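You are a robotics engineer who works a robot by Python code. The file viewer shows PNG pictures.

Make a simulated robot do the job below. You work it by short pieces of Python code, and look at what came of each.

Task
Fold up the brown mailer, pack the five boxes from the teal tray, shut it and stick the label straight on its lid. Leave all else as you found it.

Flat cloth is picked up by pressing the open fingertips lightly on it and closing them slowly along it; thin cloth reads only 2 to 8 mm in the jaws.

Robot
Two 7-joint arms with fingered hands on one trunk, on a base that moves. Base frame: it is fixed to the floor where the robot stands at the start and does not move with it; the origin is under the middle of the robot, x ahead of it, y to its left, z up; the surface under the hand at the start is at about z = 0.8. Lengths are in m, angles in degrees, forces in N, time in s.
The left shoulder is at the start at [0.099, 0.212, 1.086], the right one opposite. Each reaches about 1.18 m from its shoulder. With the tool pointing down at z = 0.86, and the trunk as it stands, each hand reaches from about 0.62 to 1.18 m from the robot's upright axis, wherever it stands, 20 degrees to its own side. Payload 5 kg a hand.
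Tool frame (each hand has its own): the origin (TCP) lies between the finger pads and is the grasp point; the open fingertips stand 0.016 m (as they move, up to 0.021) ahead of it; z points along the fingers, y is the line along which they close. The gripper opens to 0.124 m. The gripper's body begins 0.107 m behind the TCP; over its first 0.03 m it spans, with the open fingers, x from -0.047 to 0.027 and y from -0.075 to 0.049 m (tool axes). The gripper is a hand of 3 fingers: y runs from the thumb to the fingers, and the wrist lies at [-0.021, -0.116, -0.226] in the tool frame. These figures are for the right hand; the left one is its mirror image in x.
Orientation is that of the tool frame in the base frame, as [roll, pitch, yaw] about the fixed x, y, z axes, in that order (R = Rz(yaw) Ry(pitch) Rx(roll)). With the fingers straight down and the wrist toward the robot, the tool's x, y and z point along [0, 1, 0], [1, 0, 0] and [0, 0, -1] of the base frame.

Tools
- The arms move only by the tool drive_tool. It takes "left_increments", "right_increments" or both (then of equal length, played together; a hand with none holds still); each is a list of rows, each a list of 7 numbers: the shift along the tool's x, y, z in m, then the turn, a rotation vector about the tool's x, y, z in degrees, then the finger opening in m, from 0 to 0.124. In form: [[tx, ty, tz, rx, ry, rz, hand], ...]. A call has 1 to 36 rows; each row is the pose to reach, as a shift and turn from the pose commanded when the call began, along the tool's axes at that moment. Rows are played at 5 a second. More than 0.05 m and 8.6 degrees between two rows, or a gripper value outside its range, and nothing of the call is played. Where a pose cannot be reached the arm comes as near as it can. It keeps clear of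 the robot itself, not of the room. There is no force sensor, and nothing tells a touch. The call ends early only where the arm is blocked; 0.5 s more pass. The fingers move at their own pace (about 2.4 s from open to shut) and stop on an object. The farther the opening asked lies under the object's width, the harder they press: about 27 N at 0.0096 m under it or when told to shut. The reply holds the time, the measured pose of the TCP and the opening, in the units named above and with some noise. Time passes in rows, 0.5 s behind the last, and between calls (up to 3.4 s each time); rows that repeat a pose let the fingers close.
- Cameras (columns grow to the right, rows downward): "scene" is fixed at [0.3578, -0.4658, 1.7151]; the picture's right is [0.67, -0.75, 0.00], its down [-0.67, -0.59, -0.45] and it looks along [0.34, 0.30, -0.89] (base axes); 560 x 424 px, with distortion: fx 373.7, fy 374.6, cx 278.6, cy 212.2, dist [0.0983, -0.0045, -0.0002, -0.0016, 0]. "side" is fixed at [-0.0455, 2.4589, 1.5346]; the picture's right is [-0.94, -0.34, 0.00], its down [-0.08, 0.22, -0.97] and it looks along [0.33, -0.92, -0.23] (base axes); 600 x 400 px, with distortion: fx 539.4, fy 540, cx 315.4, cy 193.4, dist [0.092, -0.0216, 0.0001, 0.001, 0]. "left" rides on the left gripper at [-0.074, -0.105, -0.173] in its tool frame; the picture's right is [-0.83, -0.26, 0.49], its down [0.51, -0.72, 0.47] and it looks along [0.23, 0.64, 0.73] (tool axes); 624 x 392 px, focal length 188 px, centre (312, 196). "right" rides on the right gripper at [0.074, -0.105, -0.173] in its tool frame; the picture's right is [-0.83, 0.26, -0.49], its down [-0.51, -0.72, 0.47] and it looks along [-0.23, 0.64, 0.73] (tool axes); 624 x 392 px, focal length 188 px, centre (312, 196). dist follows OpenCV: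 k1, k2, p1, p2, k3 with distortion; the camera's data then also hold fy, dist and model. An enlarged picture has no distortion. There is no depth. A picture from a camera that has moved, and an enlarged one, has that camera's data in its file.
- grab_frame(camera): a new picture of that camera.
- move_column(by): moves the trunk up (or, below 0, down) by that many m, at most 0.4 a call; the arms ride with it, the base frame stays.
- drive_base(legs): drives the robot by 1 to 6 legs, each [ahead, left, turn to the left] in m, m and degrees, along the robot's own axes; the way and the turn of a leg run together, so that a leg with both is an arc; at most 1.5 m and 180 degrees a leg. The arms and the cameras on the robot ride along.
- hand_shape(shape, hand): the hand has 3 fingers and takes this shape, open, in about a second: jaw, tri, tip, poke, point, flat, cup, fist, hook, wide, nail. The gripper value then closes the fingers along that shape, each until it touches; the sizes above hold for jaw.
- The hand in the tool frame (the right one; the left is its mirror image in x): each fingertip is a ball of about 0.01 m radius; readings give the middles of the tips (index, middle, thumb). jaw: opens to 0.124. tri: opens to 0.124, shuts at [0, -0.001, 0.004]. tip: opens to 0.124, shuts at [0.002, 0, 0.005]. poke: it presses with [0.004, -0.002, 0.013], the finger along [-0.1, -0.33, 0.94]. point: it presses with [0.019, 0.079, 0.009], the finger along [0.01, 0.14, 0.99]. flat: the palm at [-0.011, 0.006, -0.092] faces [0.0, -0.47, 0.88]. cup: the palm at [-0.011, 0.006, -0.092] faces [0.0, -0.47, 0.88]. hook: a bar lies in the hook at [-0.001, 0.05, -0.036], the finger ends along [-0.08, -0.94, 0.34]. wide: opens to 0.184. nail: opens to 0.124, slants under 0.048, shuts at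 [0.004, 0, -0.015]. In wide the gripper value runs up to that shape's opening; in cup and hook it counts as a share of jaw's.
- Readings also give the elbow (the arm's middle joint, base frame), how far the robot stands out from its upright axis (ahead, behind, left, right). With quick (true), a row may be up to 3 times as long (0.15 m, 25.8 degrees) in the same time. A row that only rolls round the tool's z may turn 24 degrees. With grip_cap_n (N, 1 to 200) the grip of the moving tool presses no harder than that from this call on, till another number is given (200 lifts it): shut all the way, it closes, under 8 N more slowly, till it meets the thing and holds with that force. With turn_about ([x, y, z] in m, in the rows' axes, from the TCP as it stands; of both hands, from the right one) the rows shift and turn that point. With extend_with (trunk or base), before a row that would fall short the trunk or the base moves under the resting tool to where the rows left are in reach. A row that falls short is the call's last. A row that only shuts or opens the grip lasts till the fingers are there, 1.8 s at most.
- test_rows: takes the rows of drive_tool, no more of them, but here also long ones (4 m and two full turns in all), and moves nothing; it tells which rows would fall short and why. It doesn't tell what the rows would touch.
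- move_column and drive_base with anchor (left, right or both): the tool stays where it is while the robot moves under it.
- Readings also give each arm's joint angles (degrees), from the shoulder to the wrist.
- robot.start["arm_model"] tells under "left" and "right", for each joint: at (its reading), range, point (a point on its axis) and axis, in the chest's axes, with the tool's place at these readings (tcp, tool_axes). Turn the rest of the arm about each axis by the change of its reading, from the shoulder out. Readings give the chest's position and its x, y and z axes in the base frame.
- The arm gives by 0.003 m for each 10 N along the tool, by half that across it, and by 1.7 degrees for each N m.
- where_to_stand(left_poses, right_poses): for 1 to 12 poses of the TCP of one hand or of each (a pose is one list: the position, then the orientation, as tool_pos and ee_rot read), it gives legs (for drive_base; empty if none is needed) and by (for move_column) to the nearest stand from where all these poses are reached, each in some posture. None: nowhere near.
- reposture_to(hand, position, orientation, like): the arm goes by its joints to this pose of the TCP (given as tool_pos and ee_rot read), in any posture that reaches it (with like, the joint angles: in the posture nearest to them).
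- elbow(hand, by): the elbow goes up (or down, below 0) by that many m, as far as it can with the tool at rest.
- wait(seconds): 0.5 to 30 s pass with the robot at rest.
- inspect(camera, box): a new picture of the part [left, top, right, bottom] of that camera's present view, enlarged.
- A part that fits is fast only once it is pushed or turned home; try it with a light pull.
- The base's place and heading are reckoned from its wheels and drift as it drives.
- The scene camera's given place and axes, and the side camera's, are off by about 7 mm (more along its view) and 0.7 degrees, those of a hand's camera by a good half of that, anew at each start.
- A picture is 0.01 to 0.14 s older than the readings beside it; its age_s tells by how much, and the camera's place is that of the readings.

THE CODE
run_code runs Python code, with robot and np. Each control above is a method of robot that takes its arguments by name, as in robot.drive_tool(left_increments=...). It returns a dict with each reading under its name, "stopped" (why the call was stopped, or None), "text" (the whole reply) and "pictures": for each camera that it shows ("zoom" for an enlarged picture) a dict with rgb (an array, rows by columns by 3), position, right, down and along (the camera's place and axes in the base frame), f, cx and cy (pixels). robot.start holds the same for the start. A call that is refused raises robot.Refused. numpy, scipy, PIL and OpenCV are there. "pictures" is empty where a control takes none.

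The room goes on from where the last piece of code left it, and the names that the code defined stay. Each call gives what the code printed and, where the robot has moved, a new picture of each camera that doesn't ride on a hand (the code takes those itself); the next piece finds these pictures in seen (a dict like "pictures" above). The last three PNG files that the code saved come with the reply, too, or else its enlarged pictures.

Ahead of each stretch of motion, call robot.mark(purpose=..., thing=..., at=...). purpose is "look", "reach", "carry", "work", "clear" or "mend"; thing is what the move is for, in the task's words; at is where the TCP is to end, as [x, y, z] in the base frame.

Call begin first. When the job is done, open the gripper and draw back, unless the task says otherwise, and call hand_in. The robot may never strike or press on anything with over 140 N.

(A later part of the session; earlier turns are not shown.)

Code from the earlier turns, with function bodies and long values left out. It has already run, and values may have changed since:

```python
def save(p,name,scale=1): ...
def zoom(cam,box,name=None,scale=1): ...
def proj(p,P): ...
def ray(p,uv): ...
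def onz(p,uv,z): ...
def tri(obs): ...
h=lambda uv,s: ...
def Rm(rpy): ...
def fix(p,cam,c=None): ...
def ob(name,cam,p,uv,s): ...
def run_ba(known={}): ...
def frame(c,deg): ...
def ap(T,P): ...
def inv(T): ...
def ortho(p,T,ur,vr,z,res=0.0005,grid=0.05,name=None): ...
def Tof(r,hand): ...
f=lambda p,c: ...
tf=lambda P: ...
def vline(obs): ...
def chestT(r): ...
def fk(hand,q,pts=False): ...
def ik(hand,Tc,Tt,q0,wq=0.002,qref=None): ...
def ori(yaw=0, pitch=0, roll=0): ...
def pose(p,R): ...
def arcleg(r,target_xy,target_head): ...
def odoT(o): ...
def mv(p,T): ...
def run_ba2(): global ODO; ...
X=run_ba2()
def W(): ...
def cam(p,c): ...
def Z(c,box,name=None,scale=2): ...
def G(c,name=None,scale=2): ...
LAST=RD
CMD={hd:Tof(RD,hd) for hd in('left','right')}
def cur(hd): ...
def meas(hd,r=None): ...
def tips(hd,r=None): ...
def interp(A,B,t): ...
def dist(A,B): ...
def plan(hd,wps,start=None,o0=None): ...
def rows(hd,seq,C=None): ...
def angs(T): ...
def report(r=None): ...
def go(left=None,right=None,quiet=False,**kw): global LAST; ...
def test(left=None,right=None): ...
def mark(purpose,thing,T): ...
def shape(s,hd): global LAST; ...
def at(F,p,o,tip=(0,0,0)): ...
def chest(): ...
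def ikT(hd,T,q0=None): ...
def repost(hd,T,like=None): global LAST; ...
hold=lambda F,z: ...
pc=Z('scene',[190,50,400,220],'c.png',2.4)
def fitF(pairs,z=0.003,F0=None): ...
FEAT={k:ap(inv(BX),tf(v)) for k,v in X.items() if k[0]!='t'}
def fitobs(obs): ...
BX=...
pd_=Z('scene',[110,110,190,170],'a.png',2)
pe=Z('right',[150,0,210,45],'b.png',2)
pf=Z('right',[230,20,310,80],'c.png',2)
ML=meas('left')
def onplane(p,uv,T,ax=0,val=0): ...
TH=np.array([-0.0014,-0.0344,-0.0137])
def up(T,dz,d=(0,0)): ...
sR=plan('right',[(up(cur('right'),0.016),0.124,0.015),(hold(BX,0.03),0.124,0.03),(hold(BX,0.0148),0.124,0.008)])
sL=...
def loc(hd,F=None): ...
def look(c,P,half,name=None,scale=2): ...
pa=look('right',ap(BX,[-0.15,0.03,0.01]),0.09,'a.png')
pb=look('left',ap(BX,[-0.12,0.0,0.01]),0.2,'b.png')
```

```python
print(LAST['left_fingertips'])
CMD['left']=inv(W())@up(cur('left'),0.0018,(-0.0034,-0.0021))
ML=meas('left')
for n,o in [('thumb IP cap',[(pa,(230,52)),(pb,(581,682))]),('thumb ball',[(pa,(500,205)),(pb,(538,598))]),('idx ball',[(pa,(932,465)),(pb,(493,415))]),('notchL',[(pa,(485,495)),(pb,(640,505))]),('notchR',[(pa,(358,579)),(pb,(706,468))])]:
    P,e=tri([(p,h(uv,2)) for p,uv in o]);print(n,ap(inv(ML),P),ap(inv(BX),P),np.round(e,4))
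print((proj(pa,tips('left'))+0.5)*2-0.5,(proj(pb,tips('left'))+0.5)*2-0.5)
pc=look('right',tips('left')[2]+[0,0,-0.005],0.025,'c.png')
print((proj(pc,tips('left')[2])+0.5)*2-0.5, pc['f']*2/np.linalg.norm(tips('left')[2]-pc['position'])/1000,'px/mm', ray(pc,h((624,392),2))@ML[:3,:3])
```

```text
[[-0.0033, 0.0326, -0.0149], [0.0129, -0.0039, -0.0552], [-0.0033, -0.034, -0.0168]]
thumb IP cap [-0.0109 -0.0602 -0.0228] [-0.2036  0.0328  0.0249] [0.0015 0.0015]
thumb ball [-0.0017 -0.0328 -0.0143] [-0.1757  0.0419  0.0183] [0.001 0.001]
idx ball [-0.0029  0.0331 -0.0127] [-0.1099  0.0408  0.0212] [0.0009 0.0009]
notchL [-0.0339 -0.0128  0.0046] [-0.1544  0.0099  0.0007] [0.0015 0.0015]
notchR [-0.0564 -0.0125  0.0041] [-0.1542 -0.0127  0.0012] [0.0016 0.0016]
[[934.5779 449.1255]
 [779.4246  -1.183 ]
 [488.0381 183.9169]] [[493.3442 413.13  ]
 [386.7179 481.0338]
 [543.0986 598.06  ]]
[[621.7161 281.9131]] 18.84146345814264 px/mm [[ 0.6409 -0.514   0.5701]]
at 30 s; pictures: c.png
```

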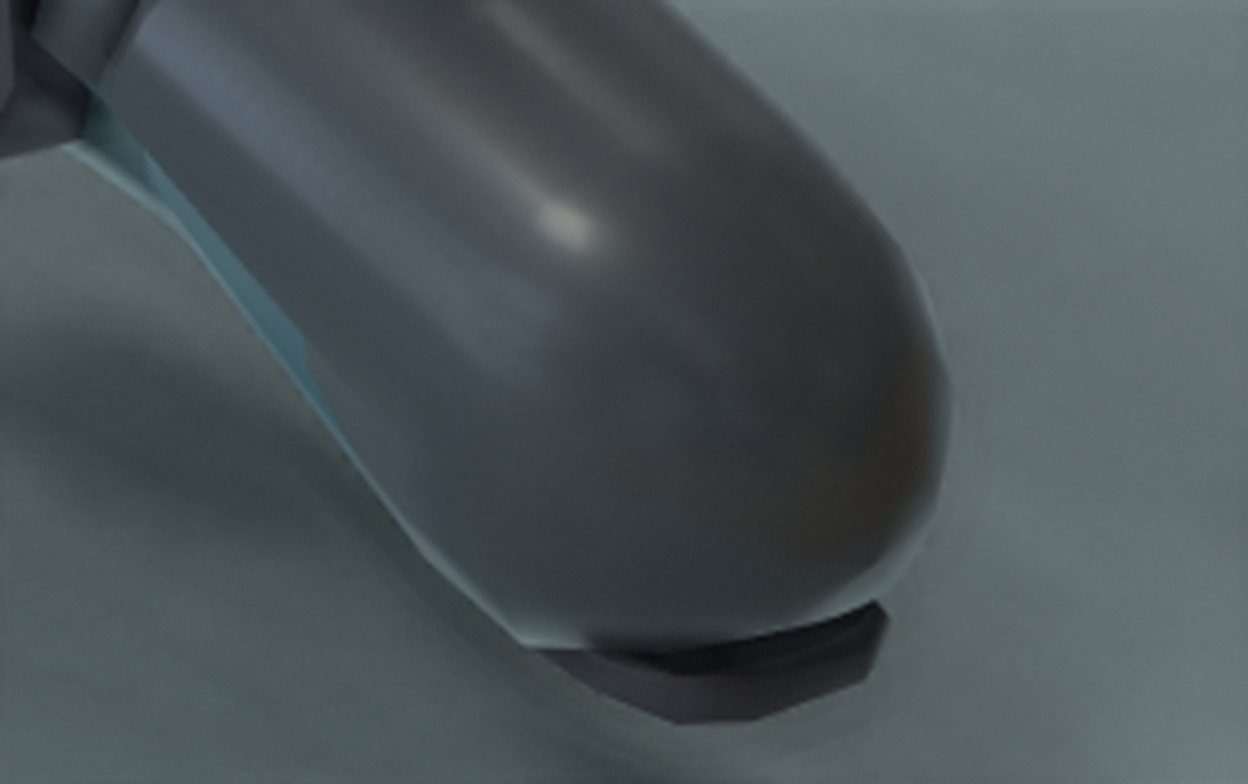

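```python
TH=np.array([-0.0033,-0.034,-0.0168])
o=(0,5,0)
sL=plan('left',[(at(BX,(-0.172,0.042,0.0098),o,TH),0.046,0.005),(at(BX,(-0.157,0.042,0.0098),o,TH),0.046,0.004)])
mark('work','front wall of the mailer',sL[-1][0])
go(left=sL)
print(loc('left'),LAST['left_fingertips'])
pa=look('right',ap(BX,[-0.15,0.03,0.01]),0.05,'a.png');pb=look('left',ap(BX,[-0.14,-0.02,0.01]),0.14,'b.png')
```

```text
["left joints allow a turn about the tool's z of: [210.0, -130.0]"]
left pos [ 0.1824 -0.1849 -0.002 ] err mm [0.7 0.  2. ] rot err [0.1 0.3 0. ] w 0.0462 nail q [53, 44, -47, 110, 29, -61, 35] elb [-0.26  0.18  0.18]
   tips [[0.2115, -0.1968, 0.0155], [0.178, -0.1701, 0.0527], [0.1486, -0.1783, 0.011]]
right pos [ 0.3012 -0.2988  0.0165] err mm [-0.2 -0.4  1.7] rot err [ 0.  -0.2  0. ] w 0.1169 jaw q [75, 16, -52, 68, 70, -66, -41] elb [-0.08 -0.67  0.21]
   tips [[0.3133, -0.228, 0.0136], [0.3369, -0.2349, 0.0142], [0.2819, -0.3697, 0.0129]]
t 31.9 stopped None
[[-0.0897  0.0422  0.0155]
 [-0.1294  0.0584  0.0527]
 [-0.1553  0.0423  0.011 ]] [[-0.0033, 0.0326, -0.0149], [0.0129, -0.0039, -0.0552], [-0.0032, -0.0331, -0.0158]]
at 32 s; pictures: scene, side, a.png, b.png
```

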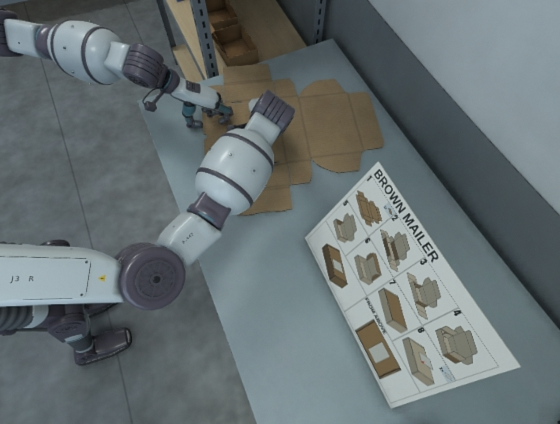

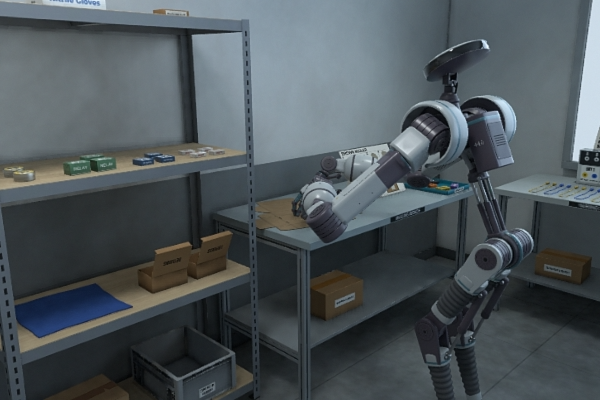

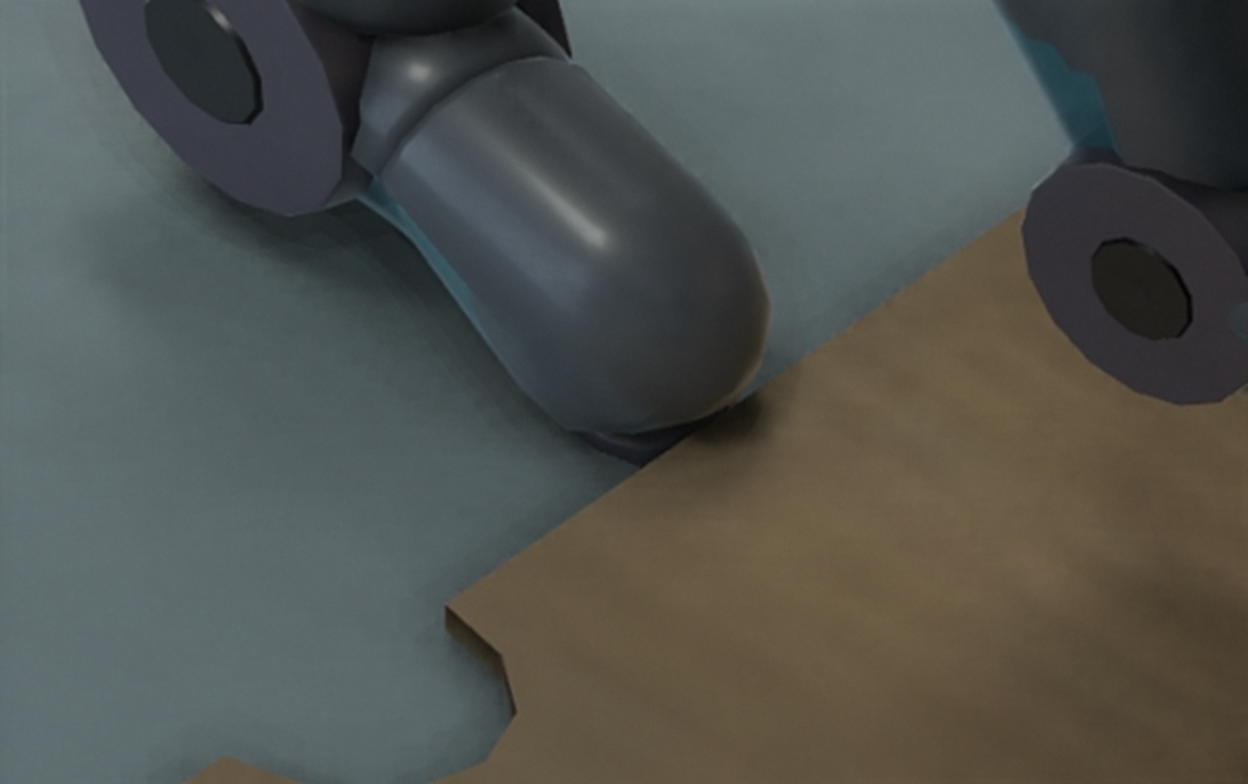

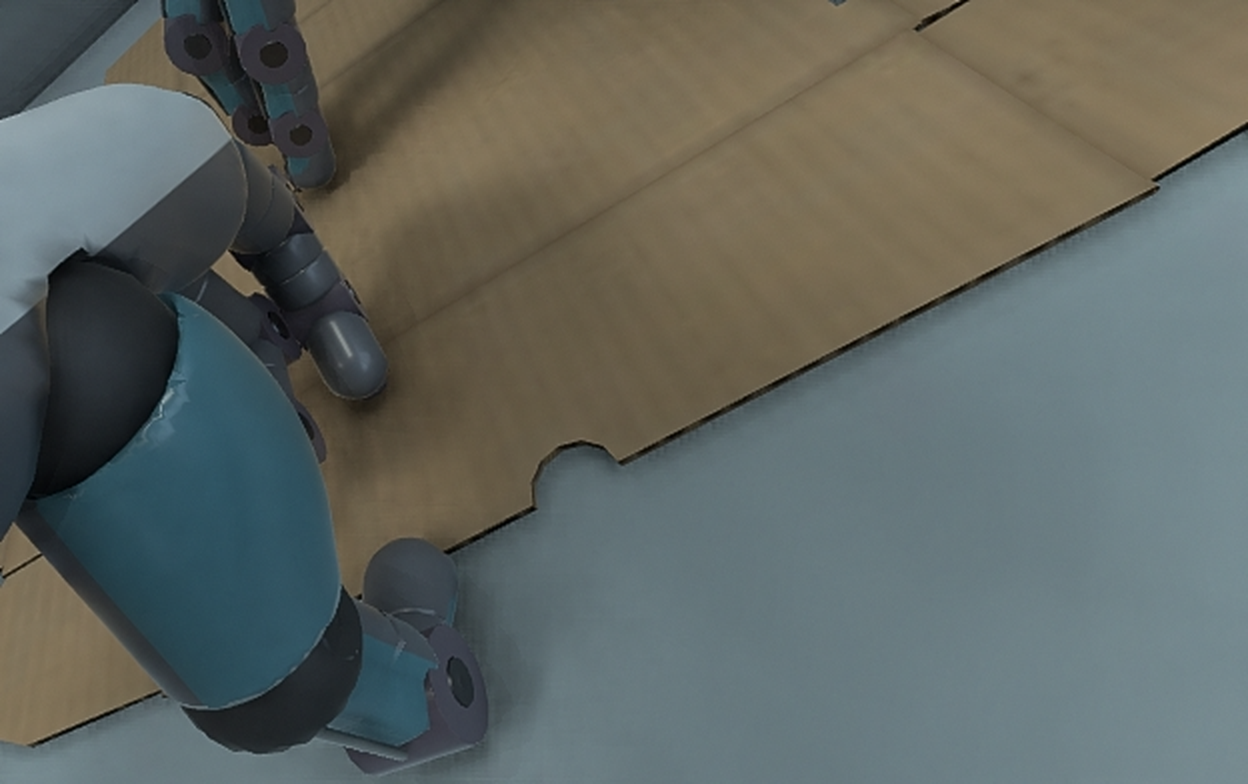

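```python
def T3(*o,F=None,s=2):
    P,e=tri([(p,h(uv,s)) for p,uv in o]);return ap(inv(BX if F is None else F),P).round(4),round(max(e),4)
print(T3((pa,(446,604)),(pb,(535,507))),T3((pa,(226,757)),(pb,(620,462))))
print(T3((pa,(645,310)),(pb,(410,585))))
print(ap(inv(BX),onz(pb,h([(917,28),(1157,186)],2),0.003)))
pc=look('scene',ap(BX,[-0.12,0.12,0.0]),0.12,'c.png')
```

```text
(array([-0.15  ,  0.0106,  0.0003]), 0.0007) (array([-0.1499, -0.0119,  0.0005]), 0.0008)
(array([-0.1568,  0.0437,  0.0065]), 0.0006)
[[-0.0807 -0.1256  0.003 ]
 [-0.1512 -0.1245  0.003 ]]
at 32 s; pictures: c.png
```

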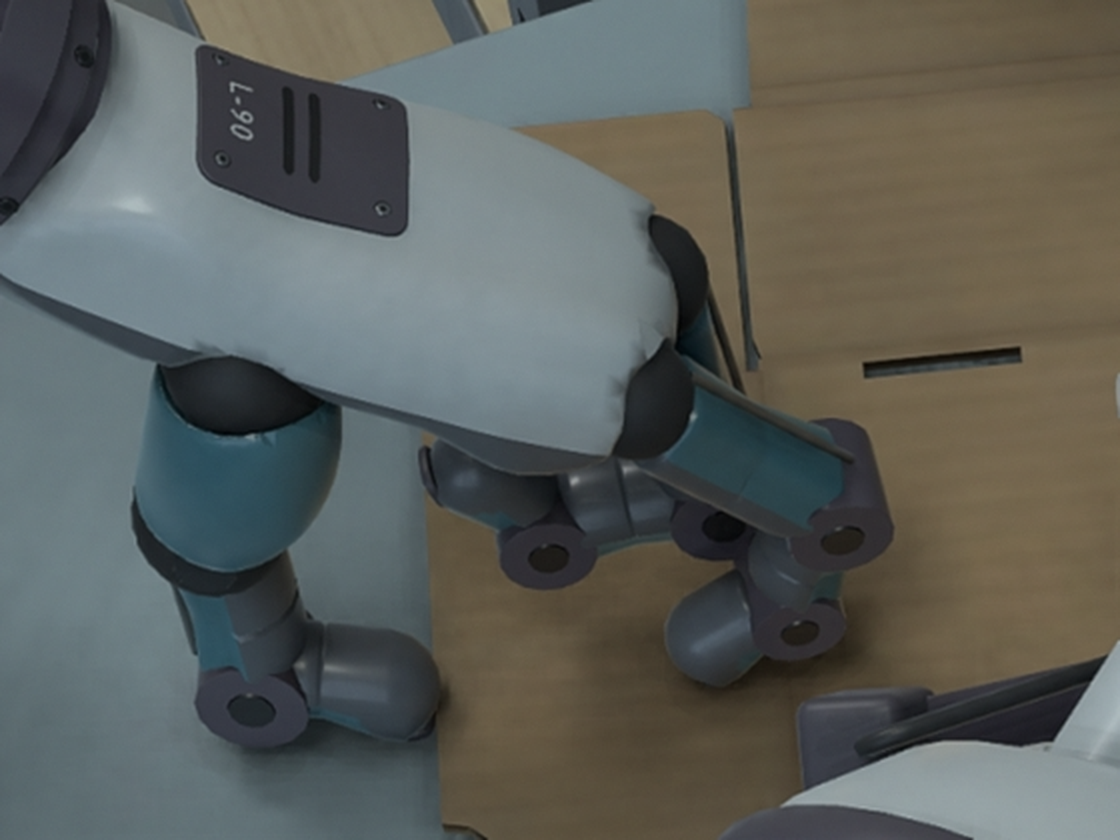

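```python
def arc(F,hinge,r,angles,v,o,tip,off=(0,0),sgn=-1):
    return [at(F,(hinge[0]+sgn*r*np.cos(np.radians(a))+off[0],v,hinge[1]+r*np.sin(np.radians(a))+off[1]),o,tip) for a in angles]
Ts=arc(BX,(-0.078,0.002),0.072,[3,8,15,22,30],0.042,(0,5,0),TH,off=(-0.0062,0.008))
go(left=plan('left',[(Ts[0],0.046,0.003)]+[(T,0.046,0.005) for T in Ts[1:]]))
print(loc('left'))
pa=look('right',ap(BX,[-0.14,0.03,0.03]),0.09,'a.png');pb=look('left',ap(BX,[-0.14,-0.02,0.02]),0.16,'b.png')
```

```text
["left joints allow a turn about the tool's z of: [210.0, -80.0]"]
left pos [ 0.1931 -0.187   0.0322] err mm [ 1.3  0.8 -0. ] rot err [0.  0.1 0.1] w 0.0469 nail q [55, 44, -46, 110, 31, -64, 34] elb [-0.25  0.17  0.19]
   tips [[0.2222, -0.1989, 0.0498], [0.1884, -0.1722, 0.0869], [0.1582, -0.1798, 0.0459]]
right pos [ 0.3014 -0.2988  0.0171] err mm [ 0.  -0.4  2.3] rot err [ 0.1 -0.1  0. ] w 0.1134 jaw q [75, 16, -52, 68, 70, -66, -41] elb [-0.08 -0.67  0.21]
   tips [[0.3135, -0.228, 0.0143], [0.3363, -0.2342, 0.0146], [0.2812, -0.3636, 0.0132]]
t 35.0 stopped None
[[-0.079   0.0432  0.0498]
 [-0.1188  0.0593  0.0869]
 [-0.1457  0.0436  0.0459]]
at 36 s; pictures: scene, side, a.png, b.png
```

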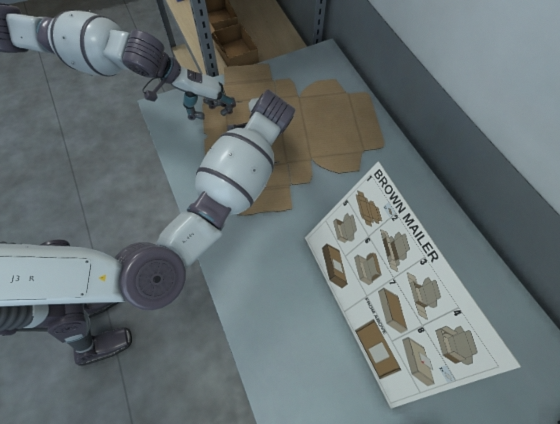

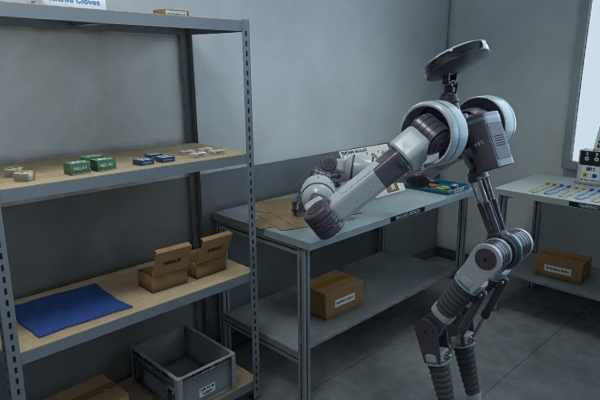

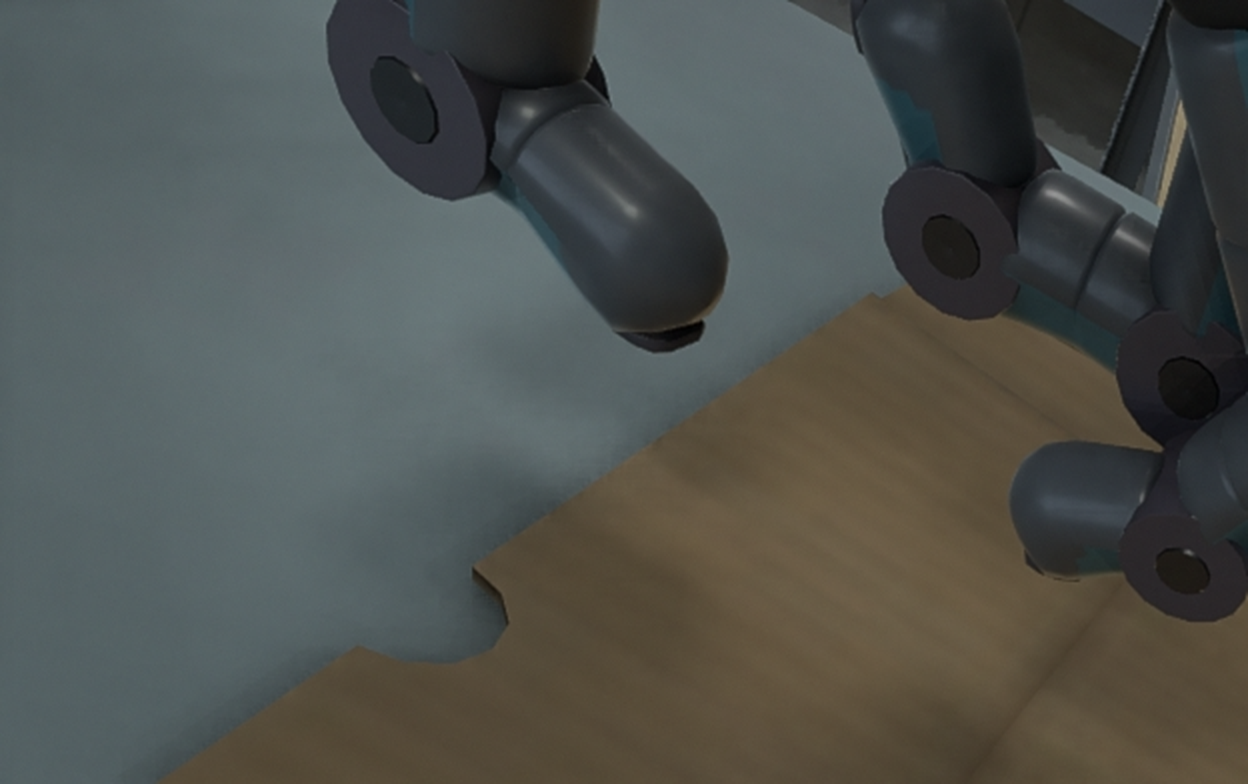

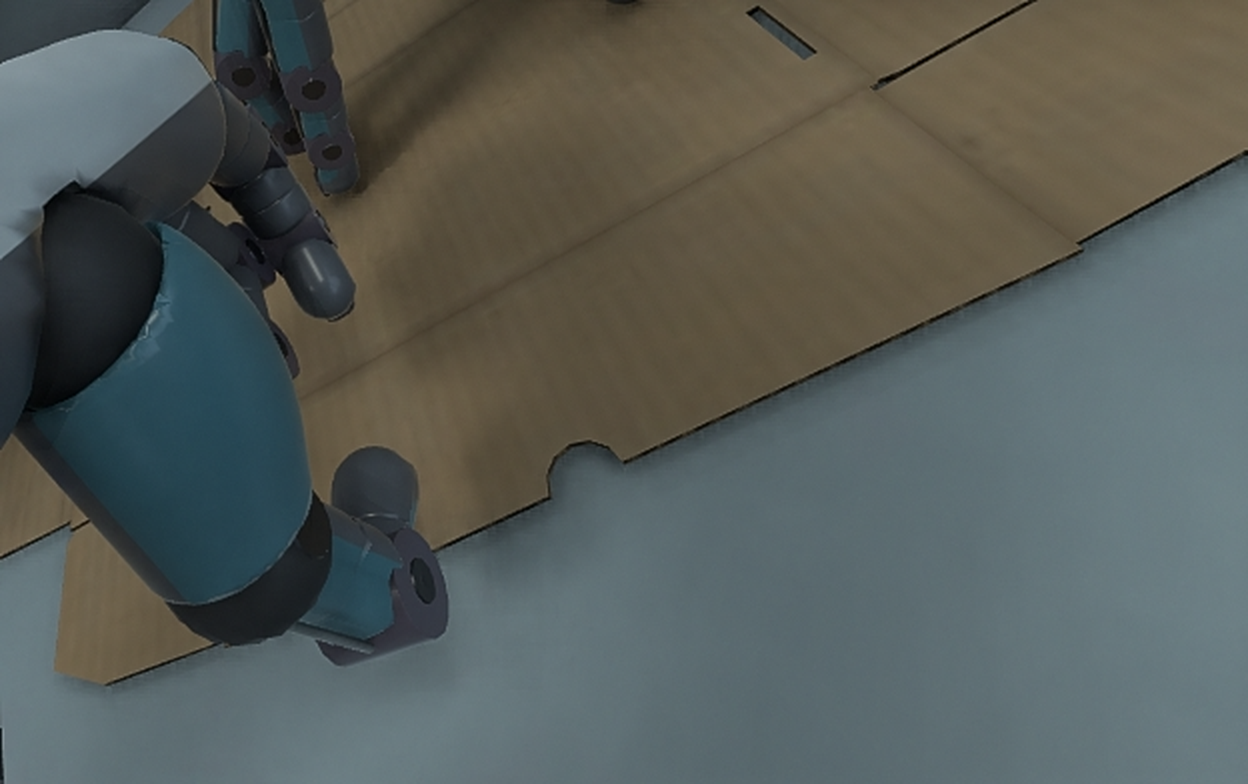

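```python
BX=BX@frame([0.004,0.0005,0],0)
sL=plan('left',[(at(BX,(-0.166,0.042,0.03),(0,4,0),TH),0.058,0.01)])
mark('mend','front wall of the mailer',sL[-1][0])
go(left=sL+[sL[-1]]*2)
print(loc('left'),LAST['left_fingertips'])
pa=look('right',tips('left')[2]+[0.0,0,0],0.05,'a.png');pb=look('left',tips('left')[2],0.06,'b.png');pc=look('scene',tips('left')[2]+[0.03,0,0],0.1,'c.png')
```

```text
["left joints allow a turn about the tool's z of: [210.0, -80.0]"]
left pos [ 0.1765 -0.1832  0.0145] err mm [-0.4 -0.3 -1.1] rot err [-0.3  0.2  0.1] w 0.0581 nail q [53, 45, -46, 111, 31, -64, 35] elb [-0.26  0.18  0.19]
   tips [[0.2123, -0.1945, 0.0227], [0.1728, -0.1684, 0.0692], [0.1377, -0.1725, 0.0201]]
right pos [ 0.3003 -0.2993  0.017 ] err mm [-1.1 -0.9  2.2] rot err [ 0.1 -0.1  0. ] w 0.1124 jaw q [75, 16, -52, 68, 70, -66, -41] elb [-0.08 -0.67  0.21]
   tips [[0.3125, -0.2285, 0.0142], [0.3361, -0.236, 0.0128], [0.2806, -0.3637, 0.0142]]
t 38.1 stopped None
[[-0.0937  0.0442  0.0227]
 [-0.1389  0.0581  0.0692]
 [-0.1715  0.0443  0.0201]] [[-0.0009, 0.038, -0.0056], [0.0129, -0.0039, -0.0552], [-0.0006, -0.0398, -0.0083]]
at 40 s; pictures: scene, side, a.png, b.png, c.png
```

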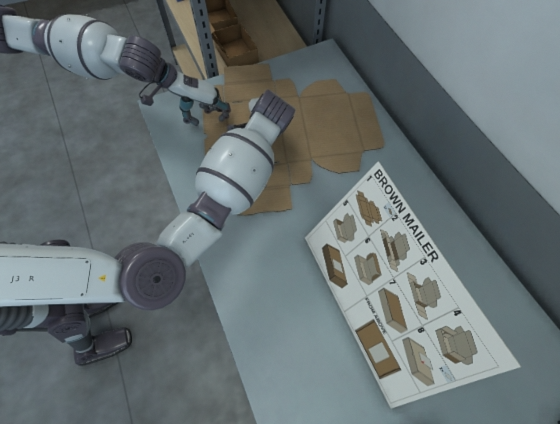

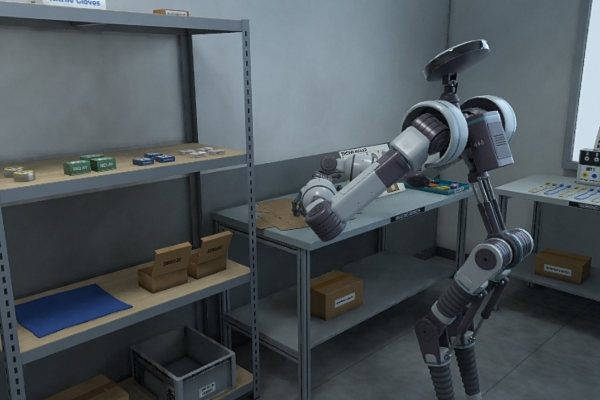

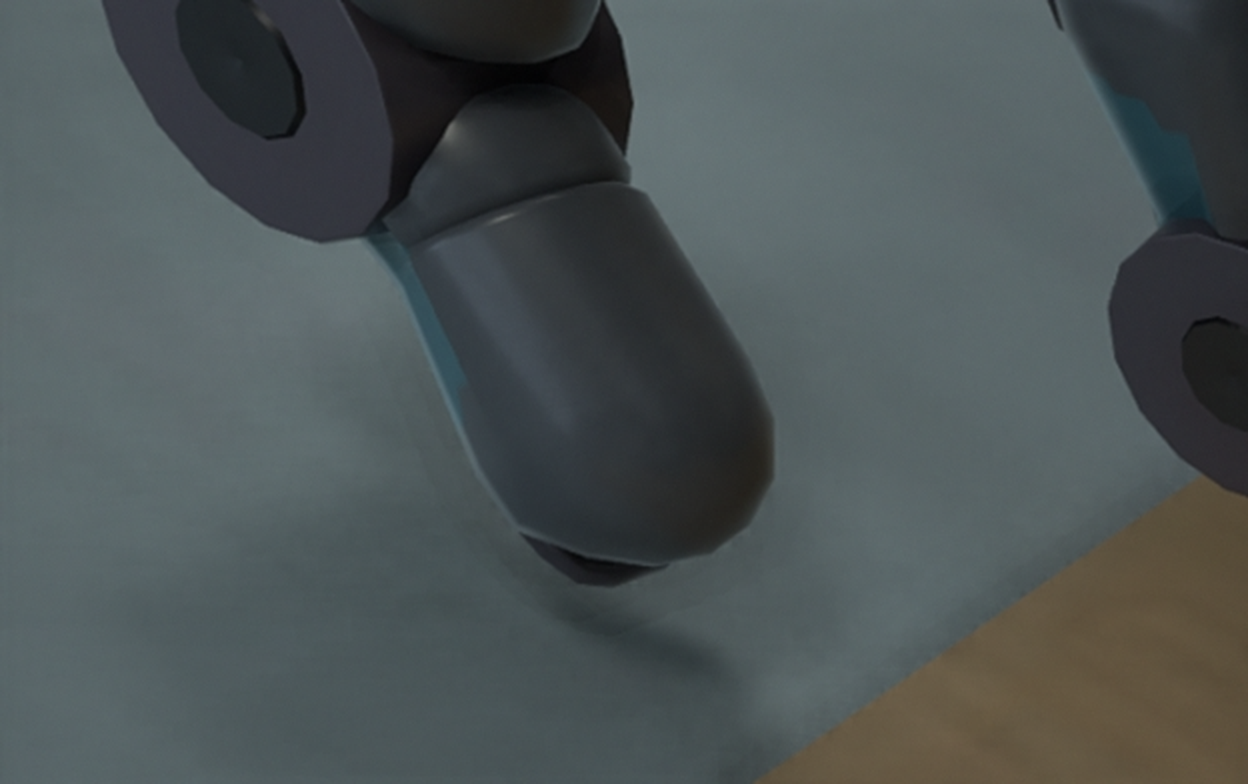

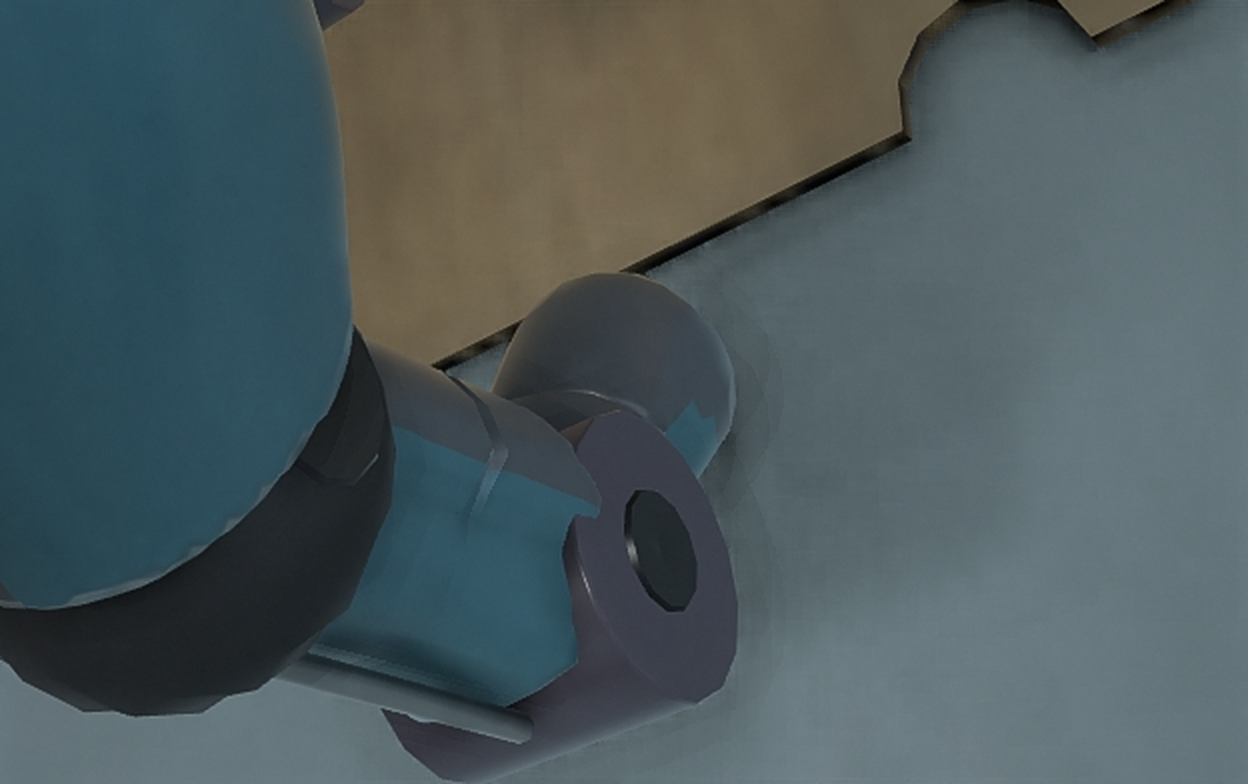

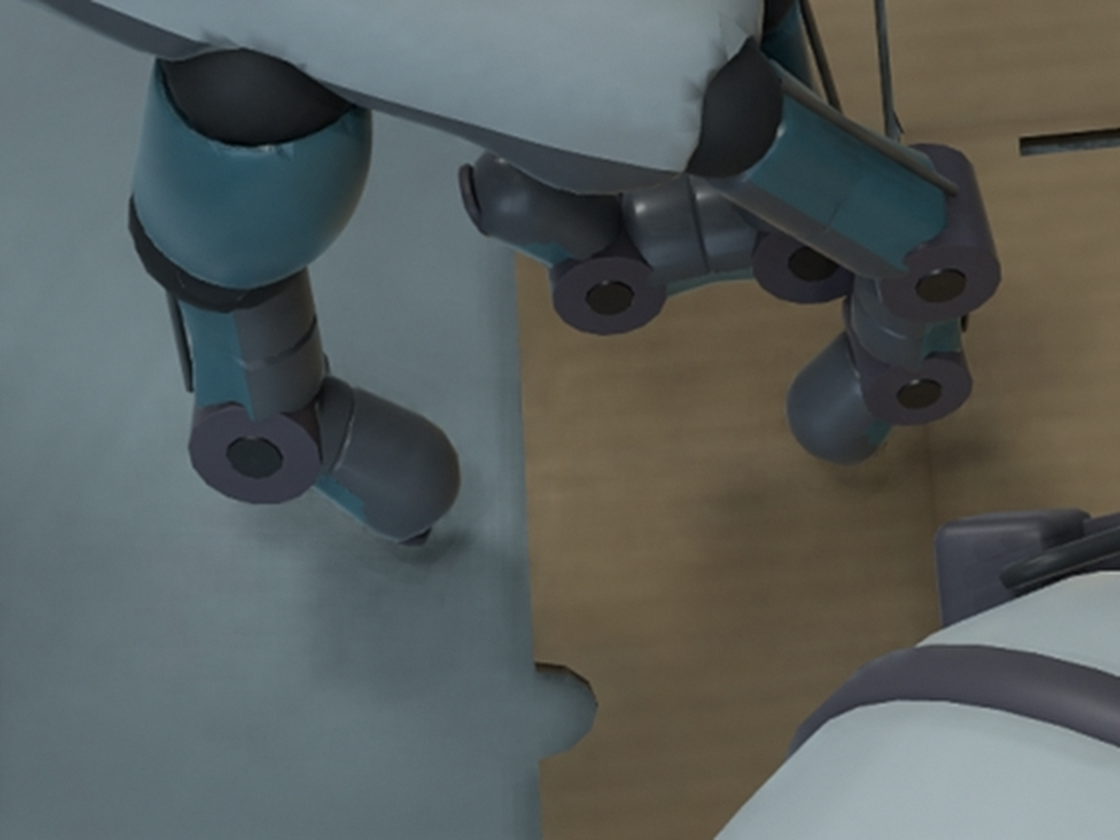

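```python
ML=meas('left')
def sphere(p,pts,s=2):
    d=ray(p,h(pts,s));n=np.linalg.lstsq(d,np.ones(len(d)),rcond=None)[0];c=n/np.linalg.norm(n);return c,np.arccos(1/np.linalg.norm(n))
def tri_r(L):
    A=np.zeros((3,3));b=np.zeros(3)
    for o,d in L: M=np.eye(3)-np.outer(d,d);A+=M;b+=M@o
    return np.linalg.solve(A,b)
ca,ra=sphere(pa,[(758,375),(775,425),(773,480),(750,525),(712,552),(665,564),(590,560),(520,530),(480,470)])
cb,rb=sphere(pb,[(505,360),(528,312),(560,286),(610,272),(655,279),(700,310),(727,355),(735,400),(728,435)])
cc,rc=sphere(pc,[(420,415),(448,440),(460,475),(455,505),(430,530),(395,541),(368,527)])
C=tri_r([(pa['position'],ca),(pb['position'],cb),(pc['position'],cc)])
print('ball',ap(inv(ML),C),[round(np.sin(r_)*np.linalg.norm(C-p['position']),4) for r_,p in((ra,pa),(rb,pb),(rc,pc))])
IP,e=tri([(pa,h((238,62),2)),(pb,h((661,550),2)),(pc,h((254,456),2))]);print('IP',ap(inv(ML),IP),e)
d=ap(inv(ML),C)-ap(inv(ML),IP);print('slant',np.degrees(np.arctan2(d[1],d[2])),d)
N,e=tri([(pa,h((625,580),2)),(pc,h((420,542),2))]);print('nail',ap(inv(ML),N)-ap(inv(ML),tri_r([(pa['position'],ca),(pc['position'],cc)])),e)
print(ap(inv(BX),onz(pb,h([(908,133),(1097,37)],2),0.003)),ap(inv(BX),onz(pc,h([(536,663),(540,762)],2),0.003)),ap(inv(BX),C))
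```

```text
ball [-0.0004 -0.04   -0.0072] [np.float64(0.0113), np.float64(0.0113), np.float64(0.011)]
IP [-0.0084 -0.0606 -0.0257] [0.0017547817196916845, 0.001222983465285048, 0.0006884828123481328]
slant 48.160030920730605 [0.008  0.0207 0.0185]
nail [-0.0002 -0.0002  0.0165] [0.00012599840608675317, 0.00012599840608686533]
[[-0.1513  0.0126  0.003 ]
 [-0.1513 -0.0096  0.003 ]] [[-0.1517  0.0125  0.003 ]
 [-0.1521 -0.0096  0.003 ]] [-0.1716  0.0444  0.019 ]
at 40 s; pictures: none, as the robot has not moved
```

```python
BX=BX@frame([0.0025,0.0012,0],0)
TH=np.array([-0.0006,-0.0398,-0.0083]);o=(0,14,0)
sR=plan('right',[(up(cur('right'),-0.0015),0.124,0.001)])
sL=plan('left',[(at(BX,(-0.172,0.042,0.016),o,TH),0.058,0.005),(at(BX,(-0.170,0.042,0.0103),o,TH),0.058,0.004),(at(BX,(-0.158,0.042,0.0103),o,TH),0.058,0.004)])
mark('work','front wall of the mailer',sL[-1][0])
go(left=sL,right=sR)
print(loc('left'),LAST['left_fingertips'])
pa=look('right',tips('left')[2]+[0.0,0,0],0.04,'a.png');pb=look('left',ap(BX,[-0.14,-0.02,0.01]),0.14,'b.png');pc=look('scene',tips('left')[2]+[0.01,0,0],0.07,'c.png')
```

```text
["left joints allow a turn about the tool's z of: [220.0, -140.0]", "right joints allow a turn about the tool's z of: [180.0, -60.0]"]
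left pos [ 0.1905 -0.1873  0.0143] err mm [-1.4  1.6  2.4] rot err [0.2 0.4 0. ] w 0.0579 nail q [49, 45, -44, 112, 21, -54, 38] elb [-0.28  0.18  0.18]
   tips [[0.2244, -0.1981, 0.0287], [0.178, -0.1703, 0.0671], [0.1513, -0.1764, 0.013]]
right pos [ 0.3011 -0.2981  0.0175] err mm [-0.3  0.3  4.2] rot err [-0.2 -0.2  0.1] w 0.1128 jaw q [75, 16, -52, 68, 70, -66, -40] elb [-0.08 -0.66  0.21]
   tips [[0.3131, -0.2272, 0.0144], [0.3363, -0.2335, 0.0143], [0.2815, -0.363, 0.0143]]
t 42.2 stopped None
[[-0.0835  0.0429  0.0287]
 [-0.1359  0.0566  0.0671]
 [-0.1598  0.0432  0.013 ]] [[-0.0009, 0.038, -0.0056], [0.0129, -0.0039, -0.0552], [-0.0006, -0.0398, -0.0083]]
at 44 s; pictures: scene, side, a.png, b.png, c.png
```

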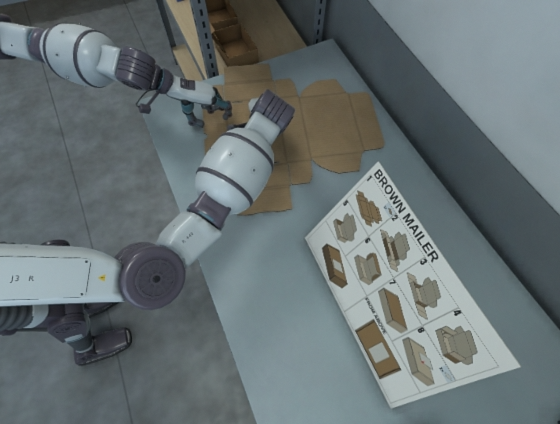

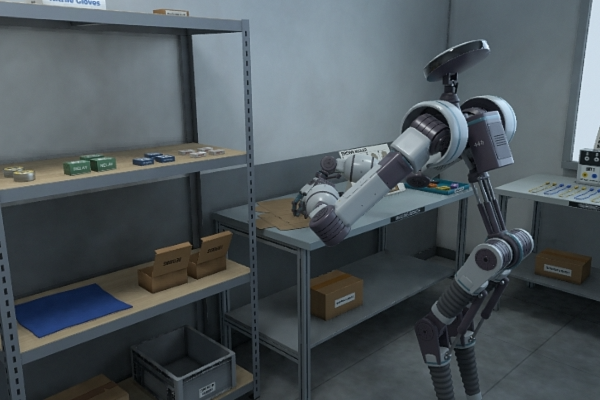

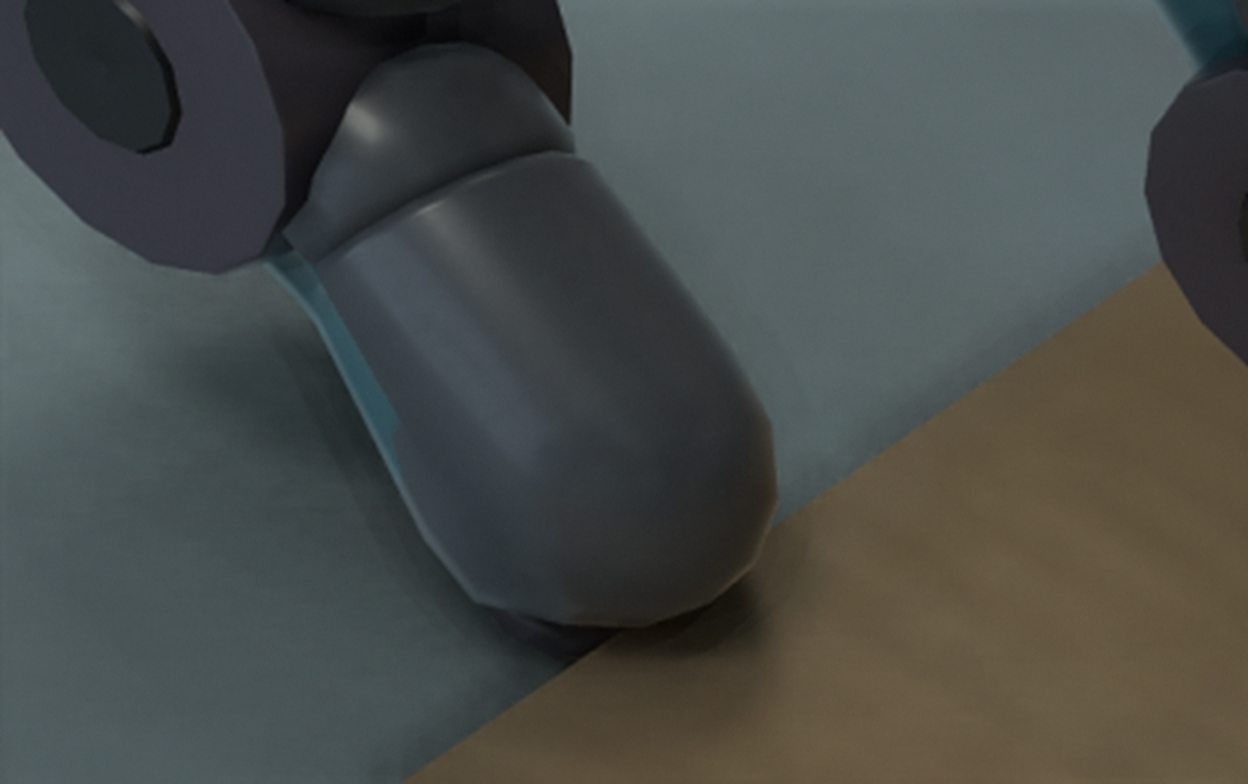

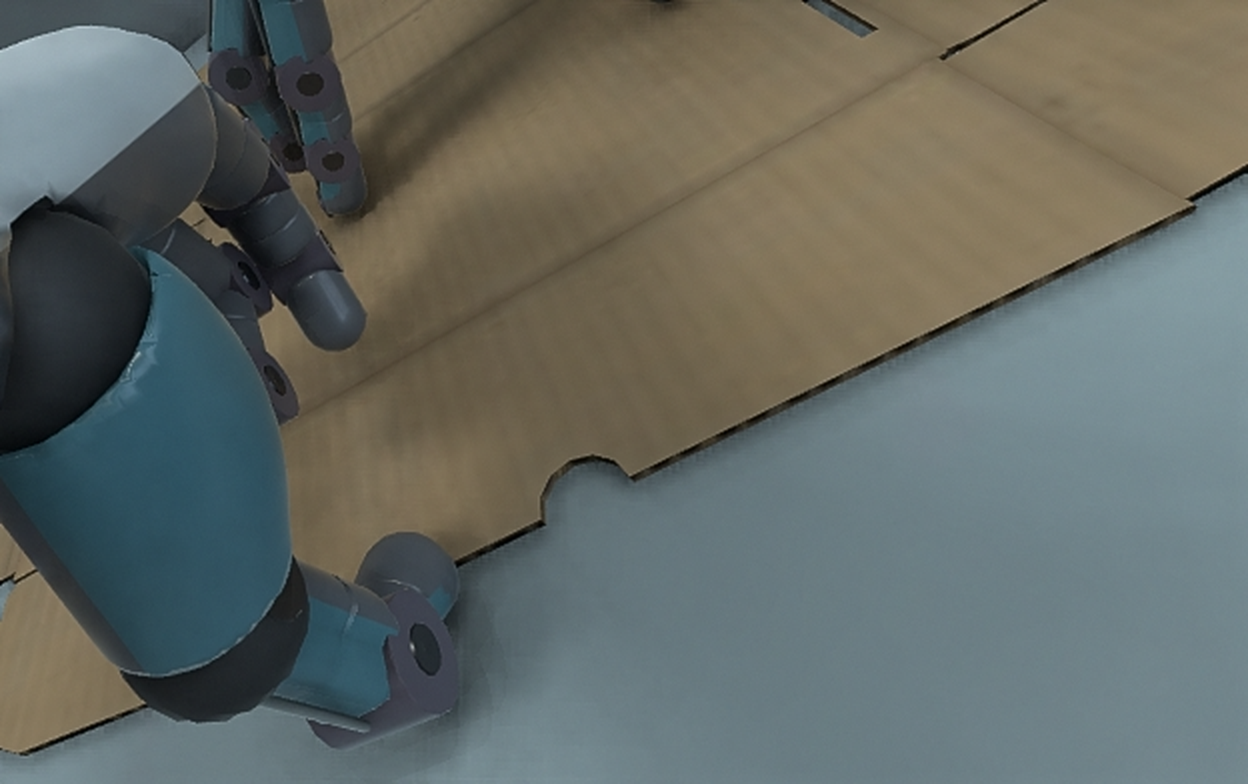

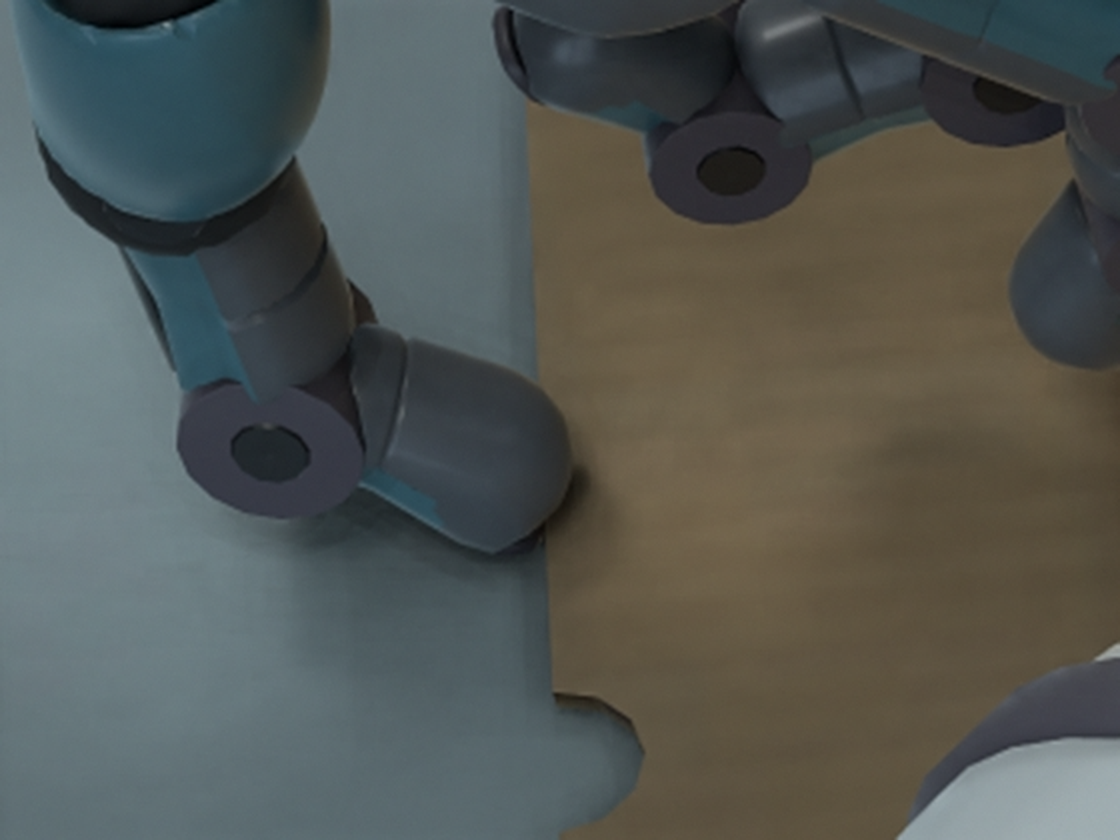

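```python
print(ap(inv(BX),onz(pb,h([(543,521),(632,477)],2),0.003)),ap(inv(BX),onz(pc,h([(554,693)],2),0.003)))
Ts=arc(BX,(-0.082,0.002),0.072,[0,3,6,10,14],0.042,o,TH,off=(-0.002,0.0095))
go(left=plan('left',[(Ts[0],0.058,0.002)]+[(T,0.058,0.004) for T in Ts[1:]]))
print(loc('left'))
pa=look('right',tips('left')[2]+[0.0,0,0],0.06,'a.png');pb=look('left',ap(BX,[-0.14,-0.02,0.01]),0.14,'b.png')
```

```text
[[-0.1556  0.0095  0.003 ]
 [-0.1557 -0.0125  0.003 ]] [[-0.1543  0.0112  0.003 ]]
["left joints allow a turn about the tool's z of: [220.0, -130.0]"]
left pos [ 0.199  -0.1897  0.0287] err mm [ 3.2  0.3 -1.8] rot err [0.1 0.3 0.1] w 0.0582 nail q [50, 45, -44, 112, 22, -55, 38] elb [-0.28  0.18  0.18]
   tips [[0.2329, -0.2005, 0.0431], [0.1864, -0.1726, 0.0814], [0.1612, -0.1797, 0.027]]
right pos [ 0.3016 -0.2983  0.0175] err mm [0.3 0.  4.2] rot err [-0.1 -0.1  0. ] w 0.1128 jaw q [75, 16, -52, 68, 70, -66, -40] elb [-0.08 -0.67  0.21]
   tips [[0.3138, -0.2275, 0.0144], [0.3364, -0.2333, 0.0141], [0.2807, -0.3631, 0.0143]]
t 48.4 stopped None
[[-0.0747  0.043   0.0431]
 [-0.1272  0.0567  0.0814]
 [-0.1494  0.0428  0.027 ]]
at 50 s; pictures: scene, side, a.png, b.png
```

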